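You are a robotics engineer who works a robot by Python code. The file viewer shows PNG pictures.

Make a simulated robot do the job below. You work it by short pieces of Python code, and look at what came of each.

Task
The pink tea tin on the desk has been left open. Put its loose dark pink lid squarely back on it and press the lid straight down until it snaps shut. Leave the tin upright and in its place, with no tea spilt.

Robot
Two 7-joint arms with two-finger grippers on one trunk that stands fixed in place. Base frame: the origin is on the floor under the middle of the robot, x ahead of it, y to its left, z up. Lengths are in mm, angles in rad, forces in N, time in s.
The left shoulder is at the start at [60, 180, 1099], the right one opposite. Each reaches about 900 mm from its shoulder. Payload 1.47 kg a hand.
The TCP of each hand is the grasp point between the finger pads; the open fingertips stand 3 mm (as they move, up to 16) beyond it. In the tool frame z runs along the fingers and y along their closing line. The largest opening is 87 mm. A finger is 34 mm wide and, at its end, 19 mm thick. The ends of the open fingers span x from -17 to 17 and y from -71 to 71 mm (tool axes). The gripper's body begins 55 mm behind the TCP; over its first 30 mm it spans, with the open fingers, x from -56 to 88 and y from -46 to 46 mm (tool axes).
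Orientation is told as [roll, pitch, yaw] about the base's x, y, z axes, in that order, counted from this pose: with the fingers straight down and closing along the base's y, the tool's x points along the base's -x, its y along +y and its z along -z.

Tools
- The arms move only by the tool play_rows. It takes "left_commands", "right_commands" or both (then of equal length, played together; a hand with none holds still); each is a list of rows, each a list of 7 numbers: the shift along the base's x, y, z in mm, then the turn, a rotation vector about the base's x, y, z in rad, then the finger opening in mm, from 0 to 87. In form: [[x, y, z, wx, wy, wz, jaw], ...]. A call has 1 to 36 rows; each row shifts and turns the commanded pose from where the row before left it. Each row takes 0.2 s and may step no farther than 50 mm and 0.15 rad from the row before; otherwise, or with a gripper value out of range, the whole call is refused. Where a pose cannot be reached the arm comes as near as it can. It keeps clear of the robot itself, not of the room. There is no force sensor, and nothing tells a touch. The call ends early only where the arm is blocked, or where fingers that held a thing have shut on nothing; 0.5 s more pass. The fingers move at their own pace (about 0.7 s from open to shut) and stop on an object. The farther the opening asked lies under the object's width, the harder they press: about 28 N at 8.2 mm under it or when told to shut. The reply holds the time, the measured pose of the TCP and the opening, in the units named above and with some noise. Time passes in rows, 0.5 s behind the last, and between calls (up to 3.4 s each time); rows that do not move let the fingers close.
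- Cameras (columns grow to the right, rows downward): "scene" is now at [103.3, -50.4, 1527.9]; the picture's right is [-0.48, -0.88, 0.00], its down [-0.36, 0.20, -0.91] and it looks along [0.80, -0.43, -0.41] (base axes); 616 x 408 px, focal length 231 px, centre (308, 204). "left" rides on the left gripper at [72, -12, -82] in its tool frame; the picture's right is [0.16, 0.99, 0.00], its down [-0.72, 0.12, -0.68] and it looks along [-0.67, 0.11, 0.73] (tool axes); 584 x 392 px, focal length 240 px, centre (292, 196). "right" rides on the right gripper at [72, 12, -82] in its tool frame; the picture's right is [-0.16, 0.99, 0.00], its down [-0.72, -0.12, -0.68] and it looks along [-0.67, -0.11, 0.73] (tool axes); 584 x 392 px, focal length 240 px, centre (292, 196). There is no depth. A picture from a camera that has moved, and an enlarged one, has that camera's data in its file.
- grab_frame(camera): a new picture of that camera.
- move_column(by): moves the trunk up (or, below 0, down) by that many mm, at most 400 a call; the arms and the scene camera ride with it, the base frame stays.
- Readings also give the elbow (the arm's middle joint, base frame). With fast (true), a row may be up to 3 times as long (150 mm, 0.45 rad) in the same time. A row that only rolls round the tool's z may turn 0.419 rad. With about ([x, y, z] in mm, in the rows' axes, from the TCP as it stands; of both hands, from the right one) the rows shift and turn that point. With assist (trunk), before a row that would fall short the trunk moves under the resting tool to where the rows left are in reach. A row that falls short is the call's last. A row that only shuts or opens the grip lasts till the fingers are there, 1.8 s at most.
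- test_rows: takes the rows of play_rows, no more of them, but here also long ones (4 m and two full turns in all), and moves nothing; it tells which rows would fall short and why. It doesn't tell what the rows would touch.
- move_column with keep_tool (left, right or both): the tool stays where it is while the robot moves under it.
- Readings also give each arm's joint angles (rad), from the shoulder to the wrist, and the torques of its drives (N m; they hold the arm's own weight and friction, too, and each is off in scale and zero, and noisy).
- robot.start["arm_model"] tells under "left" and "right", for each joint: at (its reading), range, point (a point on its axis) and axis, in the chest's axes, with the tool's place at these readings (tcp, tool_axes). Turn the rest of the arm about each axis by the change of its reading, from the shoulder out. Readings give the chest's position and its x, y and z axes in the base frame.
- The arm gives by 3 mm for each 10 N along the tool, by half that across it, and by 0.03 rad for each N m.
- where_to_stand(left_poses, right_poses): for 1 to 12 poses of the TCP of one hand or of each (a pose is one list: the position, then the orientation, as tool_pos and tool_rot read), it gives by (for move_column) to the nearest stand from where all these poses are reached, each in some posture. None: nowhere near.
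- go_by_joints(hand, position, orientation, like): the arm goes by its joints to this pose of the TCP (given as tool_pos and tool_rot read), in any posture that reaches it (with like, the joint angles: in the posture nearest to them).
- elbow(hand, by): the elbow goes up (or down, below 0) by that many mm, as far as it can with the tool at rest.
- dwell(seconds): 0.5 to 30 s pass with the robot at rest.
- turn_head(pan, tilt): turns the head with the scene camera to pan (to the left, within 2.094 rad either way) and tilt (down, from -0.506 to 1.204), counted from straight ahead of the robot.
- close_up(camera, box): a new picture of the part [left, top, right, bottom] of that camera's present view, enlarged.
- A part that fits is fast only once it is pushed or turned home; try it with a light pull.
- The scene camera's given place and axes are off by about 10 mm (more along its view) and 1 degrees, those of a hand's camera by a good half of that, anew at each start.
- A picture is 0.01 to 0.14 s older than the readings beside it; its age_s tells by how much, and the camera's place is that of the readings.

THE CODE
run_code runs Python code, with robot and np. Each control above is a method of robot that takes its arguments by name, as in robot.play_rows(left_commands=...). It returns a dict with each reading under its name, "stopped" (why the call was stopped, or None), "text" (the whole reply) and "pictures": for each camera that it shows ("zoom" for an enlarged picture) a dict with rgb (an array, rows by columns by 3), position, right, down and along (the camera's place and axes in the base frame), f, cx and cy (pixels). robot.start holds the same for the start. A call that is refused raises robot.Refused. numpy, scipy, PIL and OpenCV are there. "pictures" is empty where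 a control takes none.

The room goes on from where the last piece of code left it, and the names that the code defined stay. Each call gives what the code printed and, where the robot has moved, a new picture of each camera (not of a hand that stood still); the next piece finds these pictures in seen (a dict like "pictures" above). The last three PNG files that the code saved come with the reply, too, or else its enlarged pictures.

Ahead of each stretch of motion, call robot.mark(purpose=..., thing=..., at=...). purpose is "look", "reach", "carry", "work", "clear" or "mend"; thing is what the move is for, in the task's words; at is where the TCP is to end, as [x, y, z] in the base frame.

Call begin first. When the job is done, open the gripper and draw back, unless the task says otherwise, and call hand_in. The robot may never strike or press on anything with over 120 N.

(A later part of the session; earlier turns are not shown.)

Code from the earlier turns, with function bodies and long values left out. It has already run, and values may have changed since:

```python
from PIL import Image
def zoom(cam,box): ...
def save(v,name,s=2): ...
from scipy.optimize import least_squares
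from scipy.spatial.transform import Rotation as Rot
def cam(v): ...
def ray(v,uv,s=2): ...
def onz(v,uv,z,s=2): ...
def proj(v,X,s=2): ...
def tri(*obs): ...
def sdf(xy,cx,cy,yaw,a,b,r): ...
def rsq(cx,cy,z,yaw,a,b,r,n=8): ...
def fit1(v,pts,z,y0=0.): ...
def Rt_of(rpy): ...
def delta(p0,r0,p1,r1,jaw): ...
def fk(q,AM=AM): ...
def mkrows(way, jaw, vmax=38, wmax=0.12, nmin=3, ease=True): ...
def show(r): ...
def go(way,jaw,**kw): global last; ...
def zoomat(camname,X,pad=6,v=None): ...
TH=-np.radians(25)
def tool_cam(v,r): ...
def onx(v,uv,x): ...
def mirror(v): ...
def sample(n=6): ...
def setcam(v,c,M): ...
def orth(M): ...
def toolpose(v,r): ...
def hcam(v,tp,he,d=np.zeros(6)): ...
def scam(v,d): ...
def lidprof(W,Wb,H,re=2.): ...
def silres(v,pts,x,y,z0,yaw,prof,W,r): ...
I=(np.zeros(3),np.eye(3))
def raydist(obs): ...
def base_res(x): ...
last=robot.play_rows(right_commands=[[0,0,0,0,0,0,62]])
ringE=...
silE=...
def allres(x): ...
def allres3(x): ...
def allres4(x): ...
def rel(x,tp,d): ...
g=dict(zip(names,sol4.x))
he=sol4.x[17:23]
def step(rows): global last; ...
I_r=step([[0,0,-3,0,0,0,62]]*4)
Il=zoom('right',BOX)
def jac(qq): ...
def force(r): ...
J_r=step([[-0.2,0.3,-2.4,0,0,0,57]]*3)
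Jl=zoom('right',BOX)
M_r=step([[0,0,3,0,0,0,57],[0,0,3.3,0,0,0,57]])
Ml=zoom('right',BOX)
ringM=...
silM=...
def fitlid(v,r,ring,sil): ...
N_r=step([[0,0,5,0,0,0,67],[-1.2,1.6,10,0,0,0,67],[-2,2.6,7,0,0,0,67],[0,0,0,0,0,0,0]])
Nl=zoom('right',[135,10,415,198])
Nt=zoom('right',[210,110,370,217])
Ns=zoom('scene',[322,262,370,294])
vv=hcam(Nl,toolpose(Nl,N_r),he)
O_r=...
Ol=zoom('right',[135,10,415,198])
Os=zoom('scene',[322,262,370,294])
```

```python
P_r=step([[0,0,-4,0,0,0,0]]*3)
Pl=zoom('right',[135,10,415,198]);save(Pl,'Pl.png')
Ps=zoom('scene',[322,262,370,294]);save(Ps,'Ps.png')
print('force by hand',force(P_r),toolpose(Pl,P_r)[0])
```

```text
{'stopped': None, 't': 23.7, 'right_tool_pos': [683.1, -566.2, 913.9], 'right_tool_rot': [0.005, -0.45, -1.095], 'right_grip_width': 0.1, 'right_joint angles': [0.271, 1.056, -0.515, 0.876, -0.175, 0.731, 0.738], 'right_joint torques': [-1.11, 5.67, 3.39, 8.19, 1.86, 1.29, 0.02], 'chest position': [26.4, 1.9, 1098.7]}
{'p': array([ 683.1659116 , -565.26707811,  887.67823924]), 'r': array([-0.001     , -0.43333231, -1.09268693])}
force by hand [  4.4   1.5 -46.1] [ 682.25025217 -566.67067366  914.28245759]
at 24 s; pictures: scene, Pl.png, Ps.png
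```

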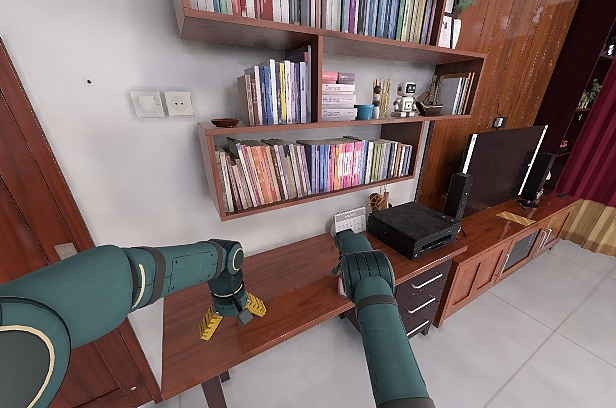

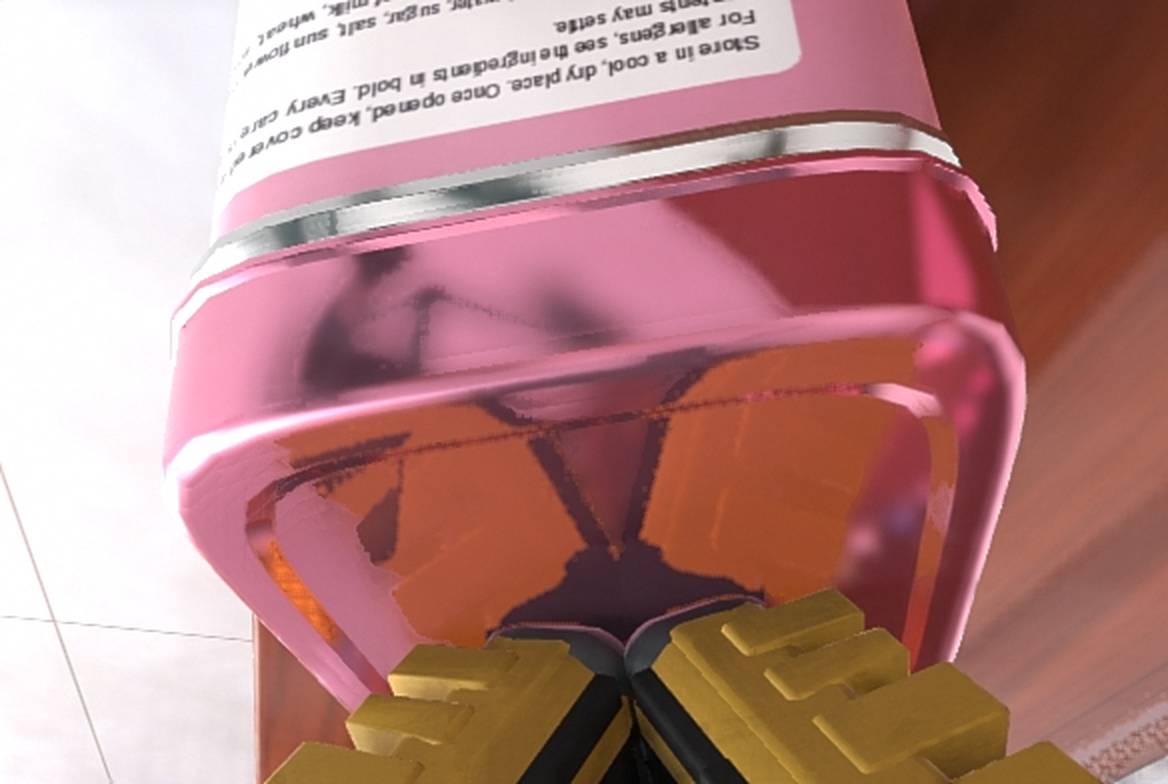

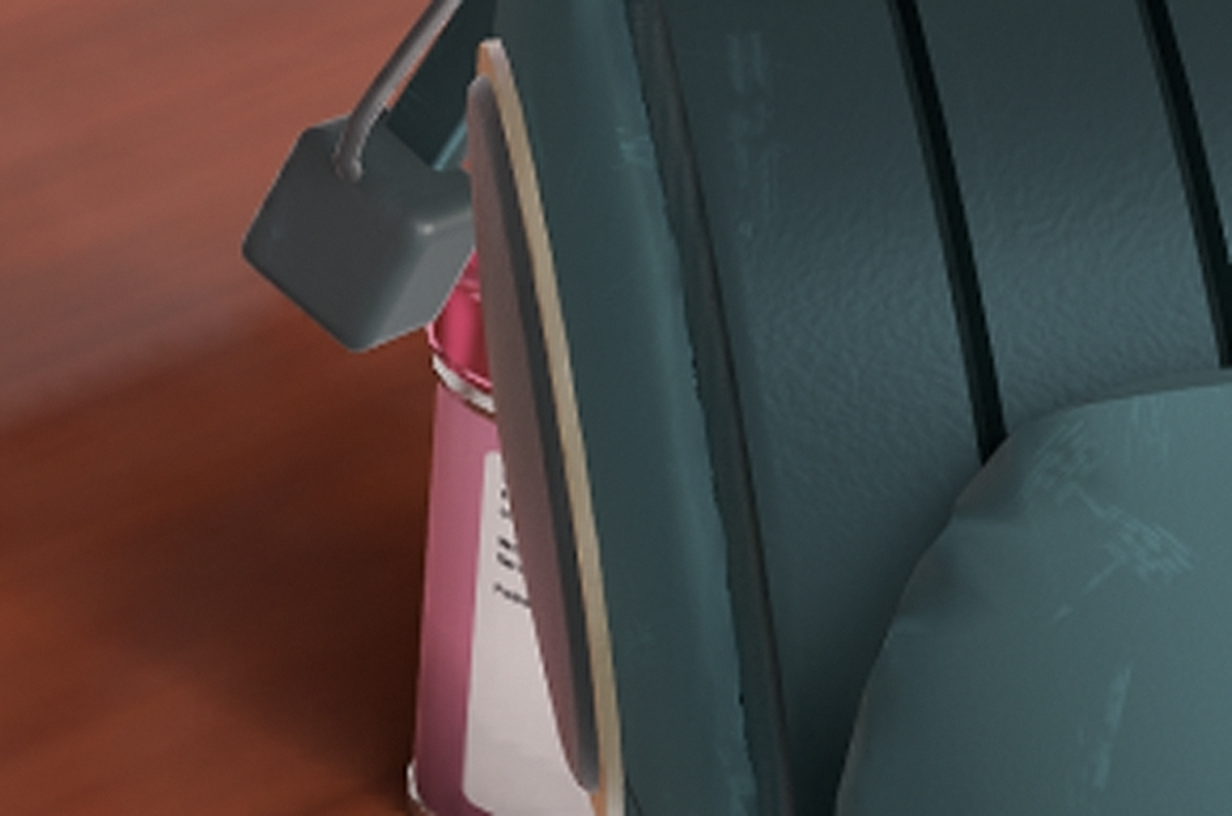

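```python
robot.mark(purpose='work',thing='dark pink lid',at=[686.3,-570.8,907.5])
step([[0,0,10,0,0,0,0],[0,0,14,0,0,0,0],[0,0,14,0,0,0,0],[0,0,0,0,0,0,80],[2,-3.5,-8,0,0,0,80],[1.1,-2,-10,0,0,0,80],[0,0,-5,0,0,0,80],[0,0,0,0,0,0,62]])
Q_r=last;print(force(Q_r))
Ql=zoom('right',[125,0,415,195]);Qs=zoom('scene',[318,268,372,304])
R_r=step([[0,0,2.5,0,0,0,62]]*2);print(force(R_r))
R_l=zoom('right',[125,0,415,195]);R_s=zoom('scene',[318,268,372,304])
save(Ql,'Ql.png');save(R_l,'Rl2.png')
Image.fromarray(np.hstack([Qs['rgb'][:,120:420],R_s['rgb'][:,120:420]]).astype(np.uint8)).resize((1200,816),Image.LANCZOS).save('QRs.png')
```

```text
{'stopped': None, 't': 26.9, 'right_tool_pos': [686.5, -570.9, 903.7], 'right_tool_rot': [0.001, -0.435, -1.094], 'right_grip_width': 67.3, 'right_joint angles': [0.291, 1.08, -0.504, 0.831, -0.166, 0.757, 0.726], 'right_joint torques': [-7.77, -23.22, -1.31, -7.16, -0.01, -0.11, -0.06], 'chest position': [29.2, 0.5, 1098.2]}
{'p': array([ 686.2659116 , -570.76707811,  902.67823924]), 'r': array([-0.001     , -0.43333231, -1.09268693])}
[-0.8  0.3 -1.4]
{'stopped': None, 't': 27.8, 'right_tool_pos': [686.0, -571.3, 908.1], 'right_tool_rot': [0.0, -0.434, -1.092], 'right_grip_width': 65.0, 'right_joint angles': [0.288, 1.07, -0.504, 0.836, -0.166, 0.763, 0.723], 'right_joint torques': [-6.3, -23.86, -1.03, -7.14, -0.19, -0.3, -0.03], 'chest position': [29.4, 0.5, 1098.2]}
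{'p': array([ 686.2659116 , -570.76707811,  907.67823924]), 'r': array([-0.001     , -0.43333231, -1.09268693])}
[-0.1 -1.6 -2.2]
at 28 s; pictures: scene, right, left, Ql.png, Rl2.png, QRs.png
```

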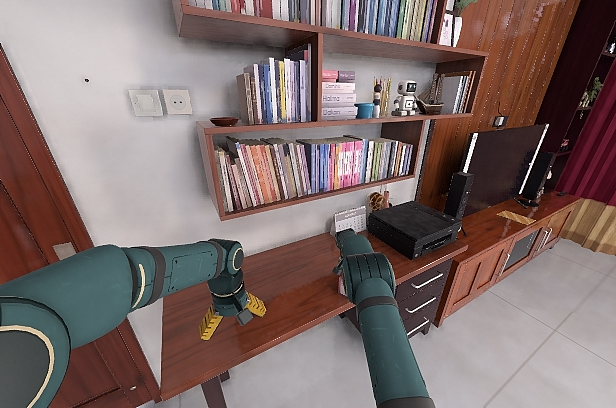

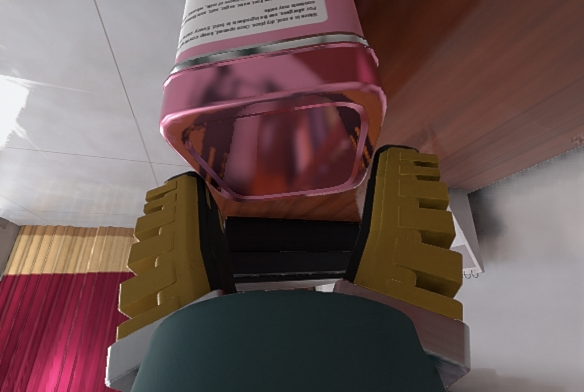

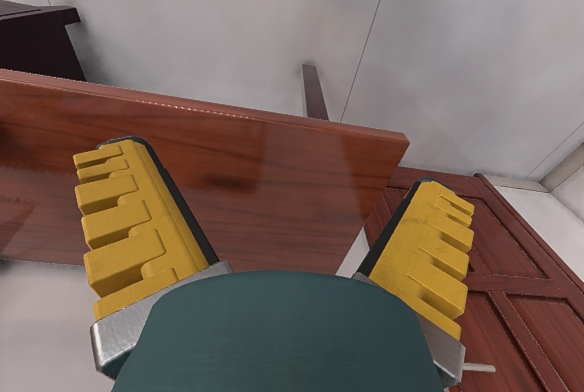

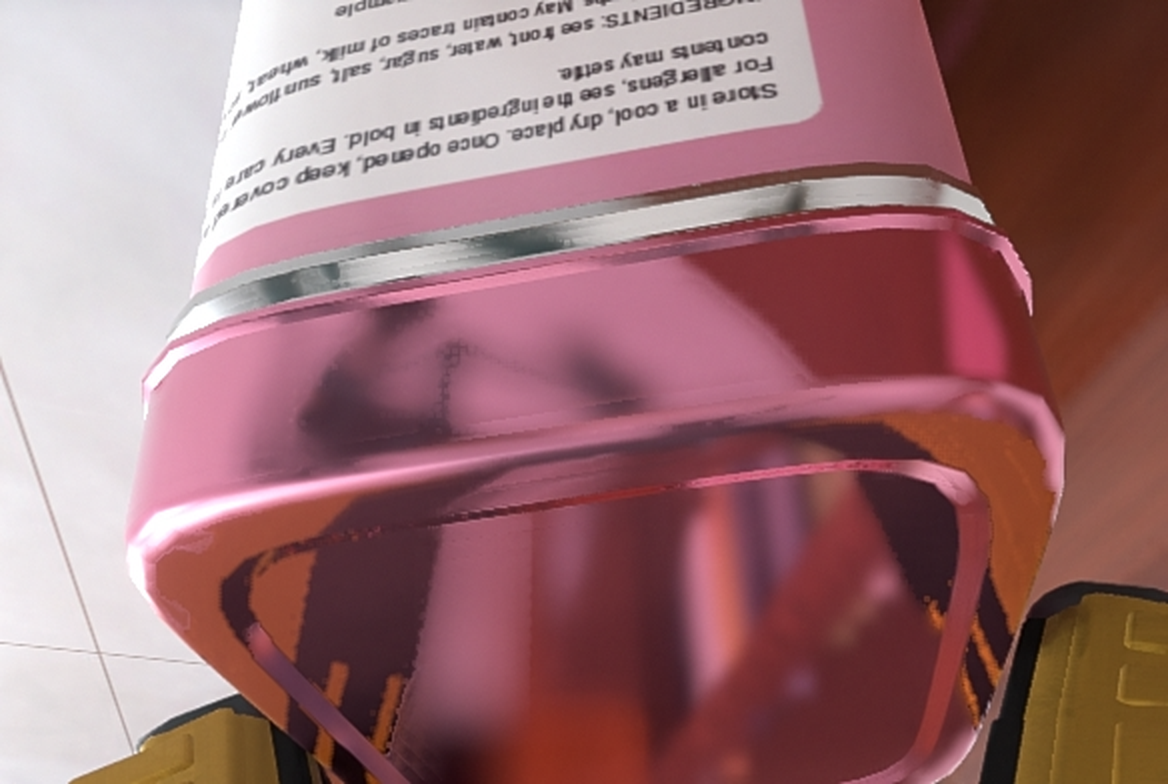

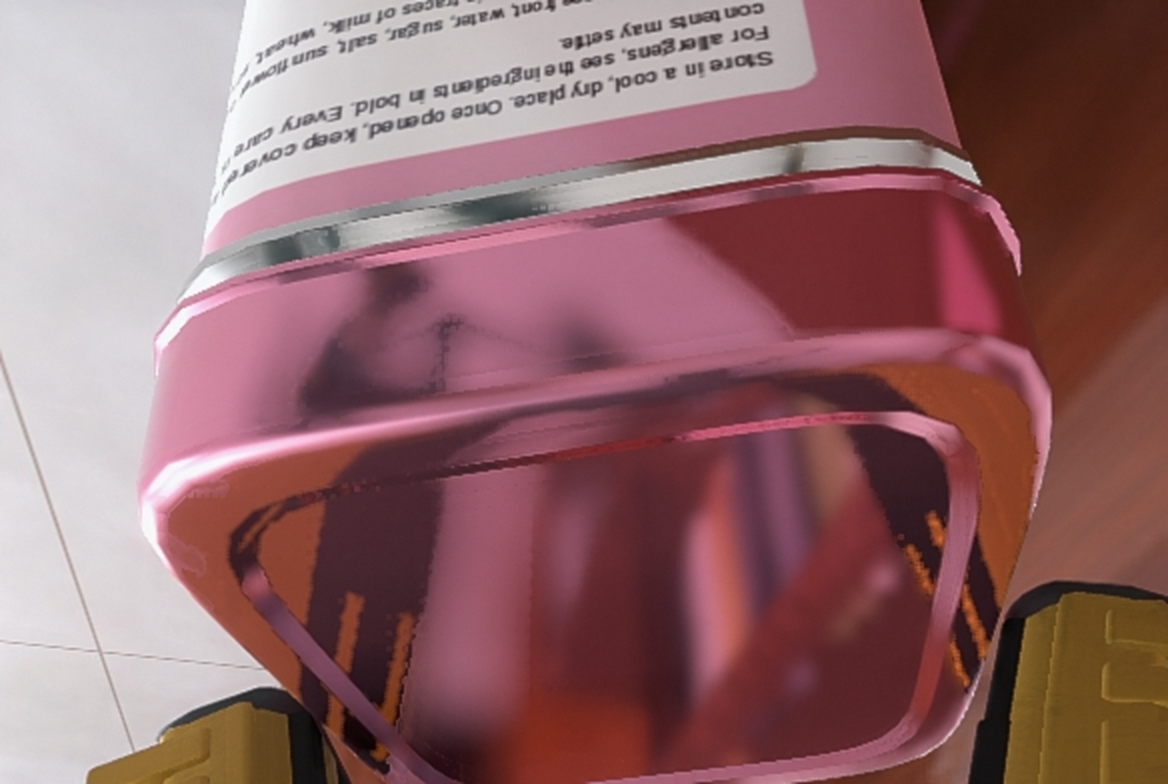

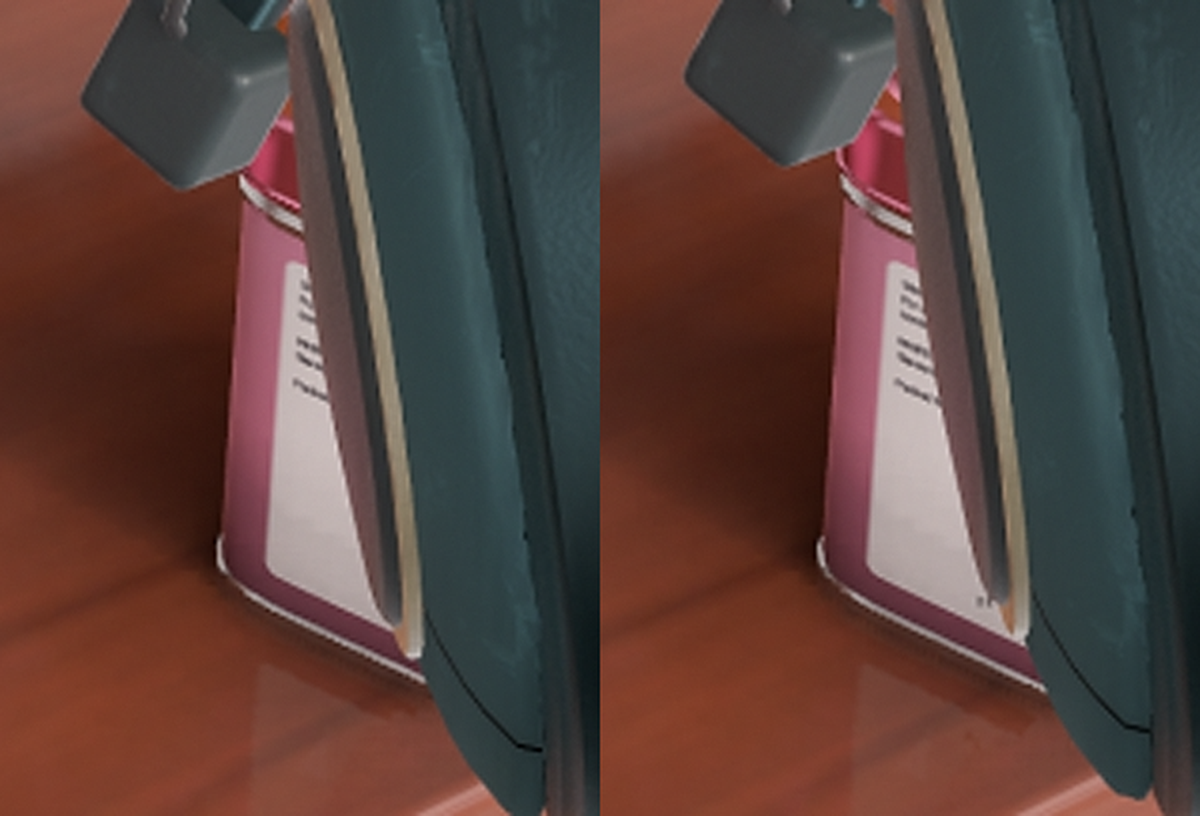

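```python
robot.mark(purpose='clear',thing='pink tea tin',at=[545,-560,1045])
step([[0,0,0,0,0,0,87]])
go([([676,-562,965],[0,TH,-1.05]),([545,-560,1045],[0,-0.25,-0.4])],87,vmax=32)
Z_r=last
tinbox=np.r_[rsq(680,-558,902,-1.095,78,78,13),rsq(680,-558,785,-1.095,76,76,13)]
Zt=zoomat('right',tinbox,10);save(Zt,'Zt.png')
Zs=zoom('scene',[280,250,380,316]);save(Zs,'Zs.png')
```

```text
{'stopped': None, 't': 28.3, 'right_tool_pos': [685.1, -571.7, 906.0], 'right_tool_rot': [-0.002, -0.432, -1.095], 'right_grip_width': 87.0, 'right_joint angles': [0.288, 1.073, -0.504, 0.836, -0.166, 0.763, 0.723], 'right_joint torques': [-8.08, -23.73, -1.79, -8.09, -0.11, -0.36, 0.08], 'chest position': [29.4, 0.3, 1098.2]}
{'p': array([ 686.2659116 , -570.76707811,  907.67823924]), 'r': array([-0.001     , -0.43333231, -1.09268693])}
10 rows
{'stopped': None, 't': 30.8, 'right_tool_pos': [542.9, -559.9, 1044.7], 'right_tool_rot': [0.0, -0.252, -0.398], 'right_grip_width': 87.0, 'right_joint angles': [0.438, 0.469, -0.222, 1.4, -0.159, 0.834, -0.175], 'right_joint torques': [-6.07, -18.18, 1.18, -7.81, 0.19, -0.13, 0.06], 'chest position': [29.3, 0.4, 1098.2]}
at 31 s; pictures: scene, right, Zt.png, Zs.png
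```

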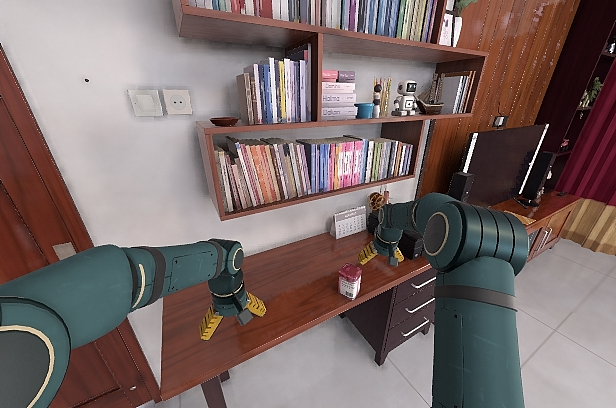

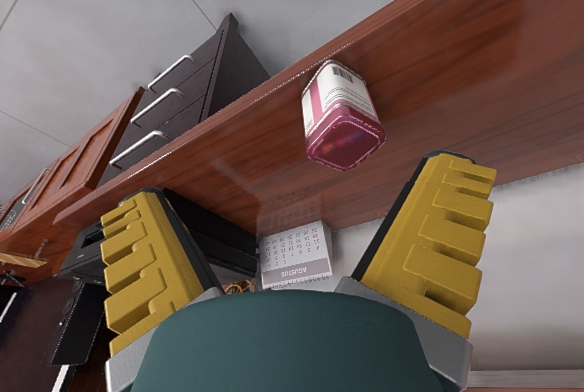

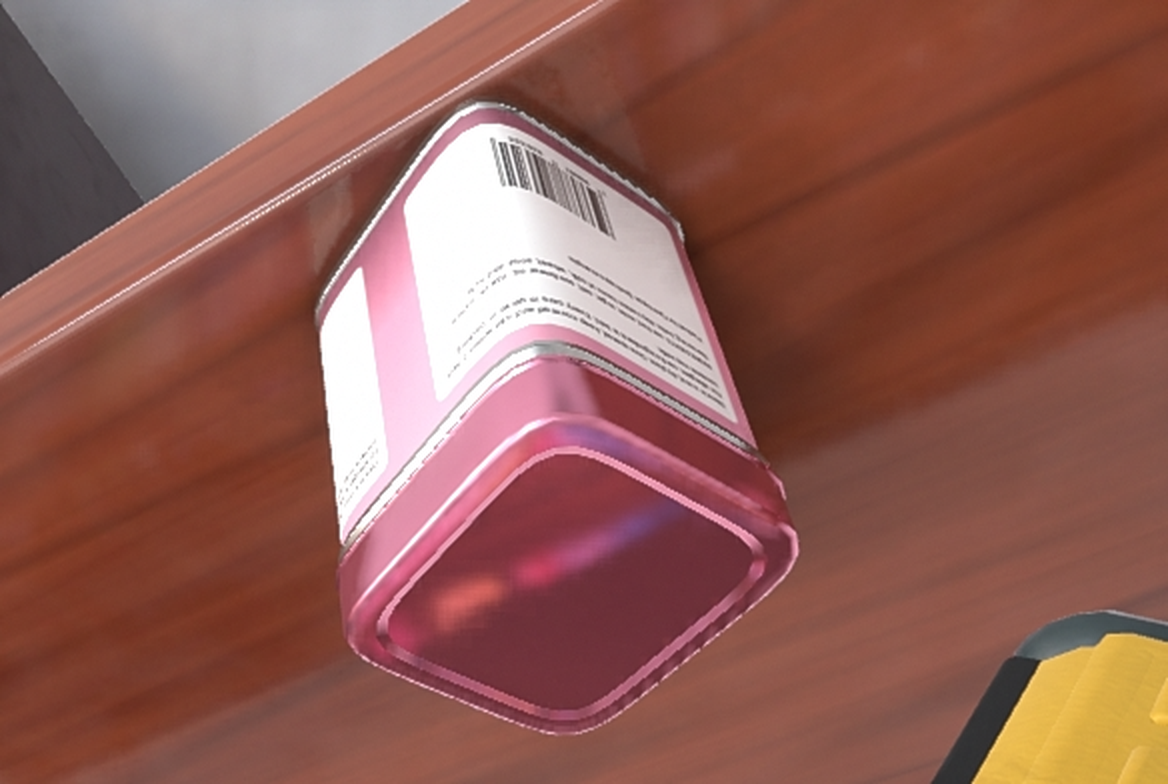

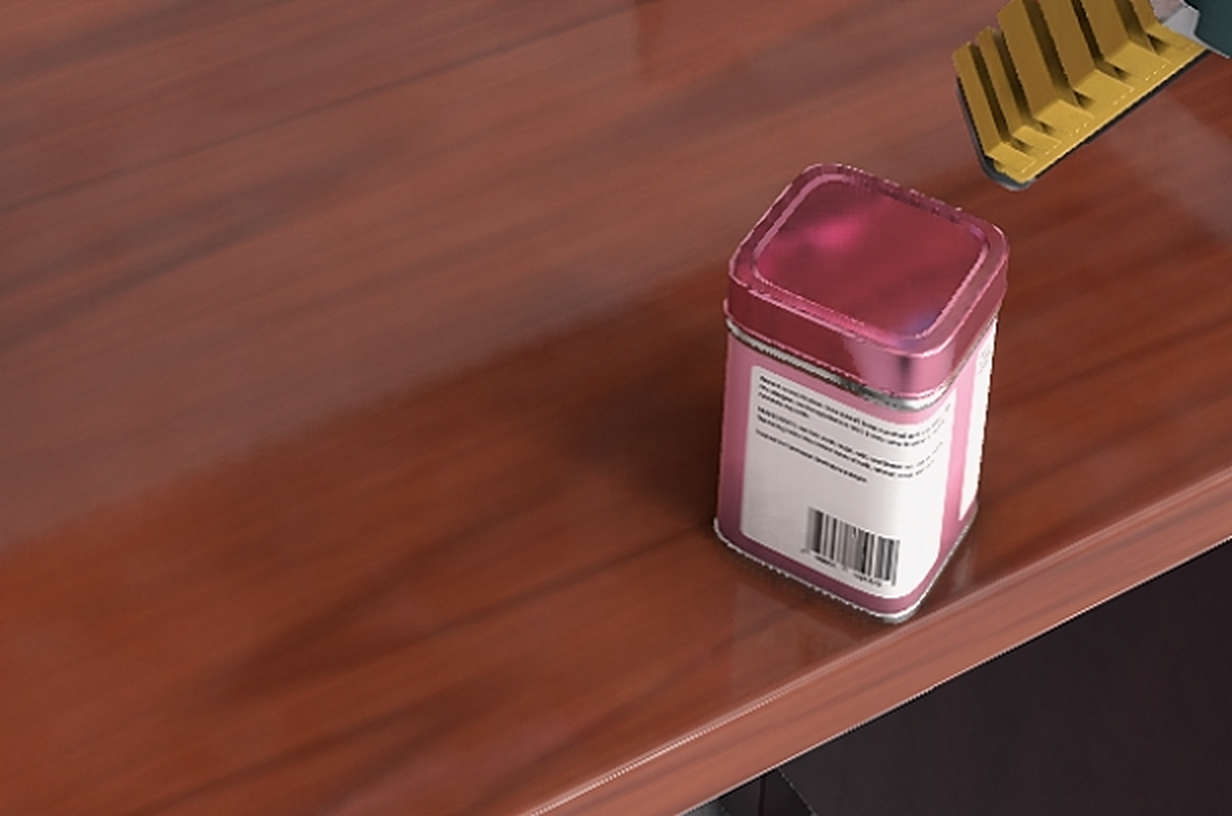

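Request:
hand_in()

```text
Handed in.
```

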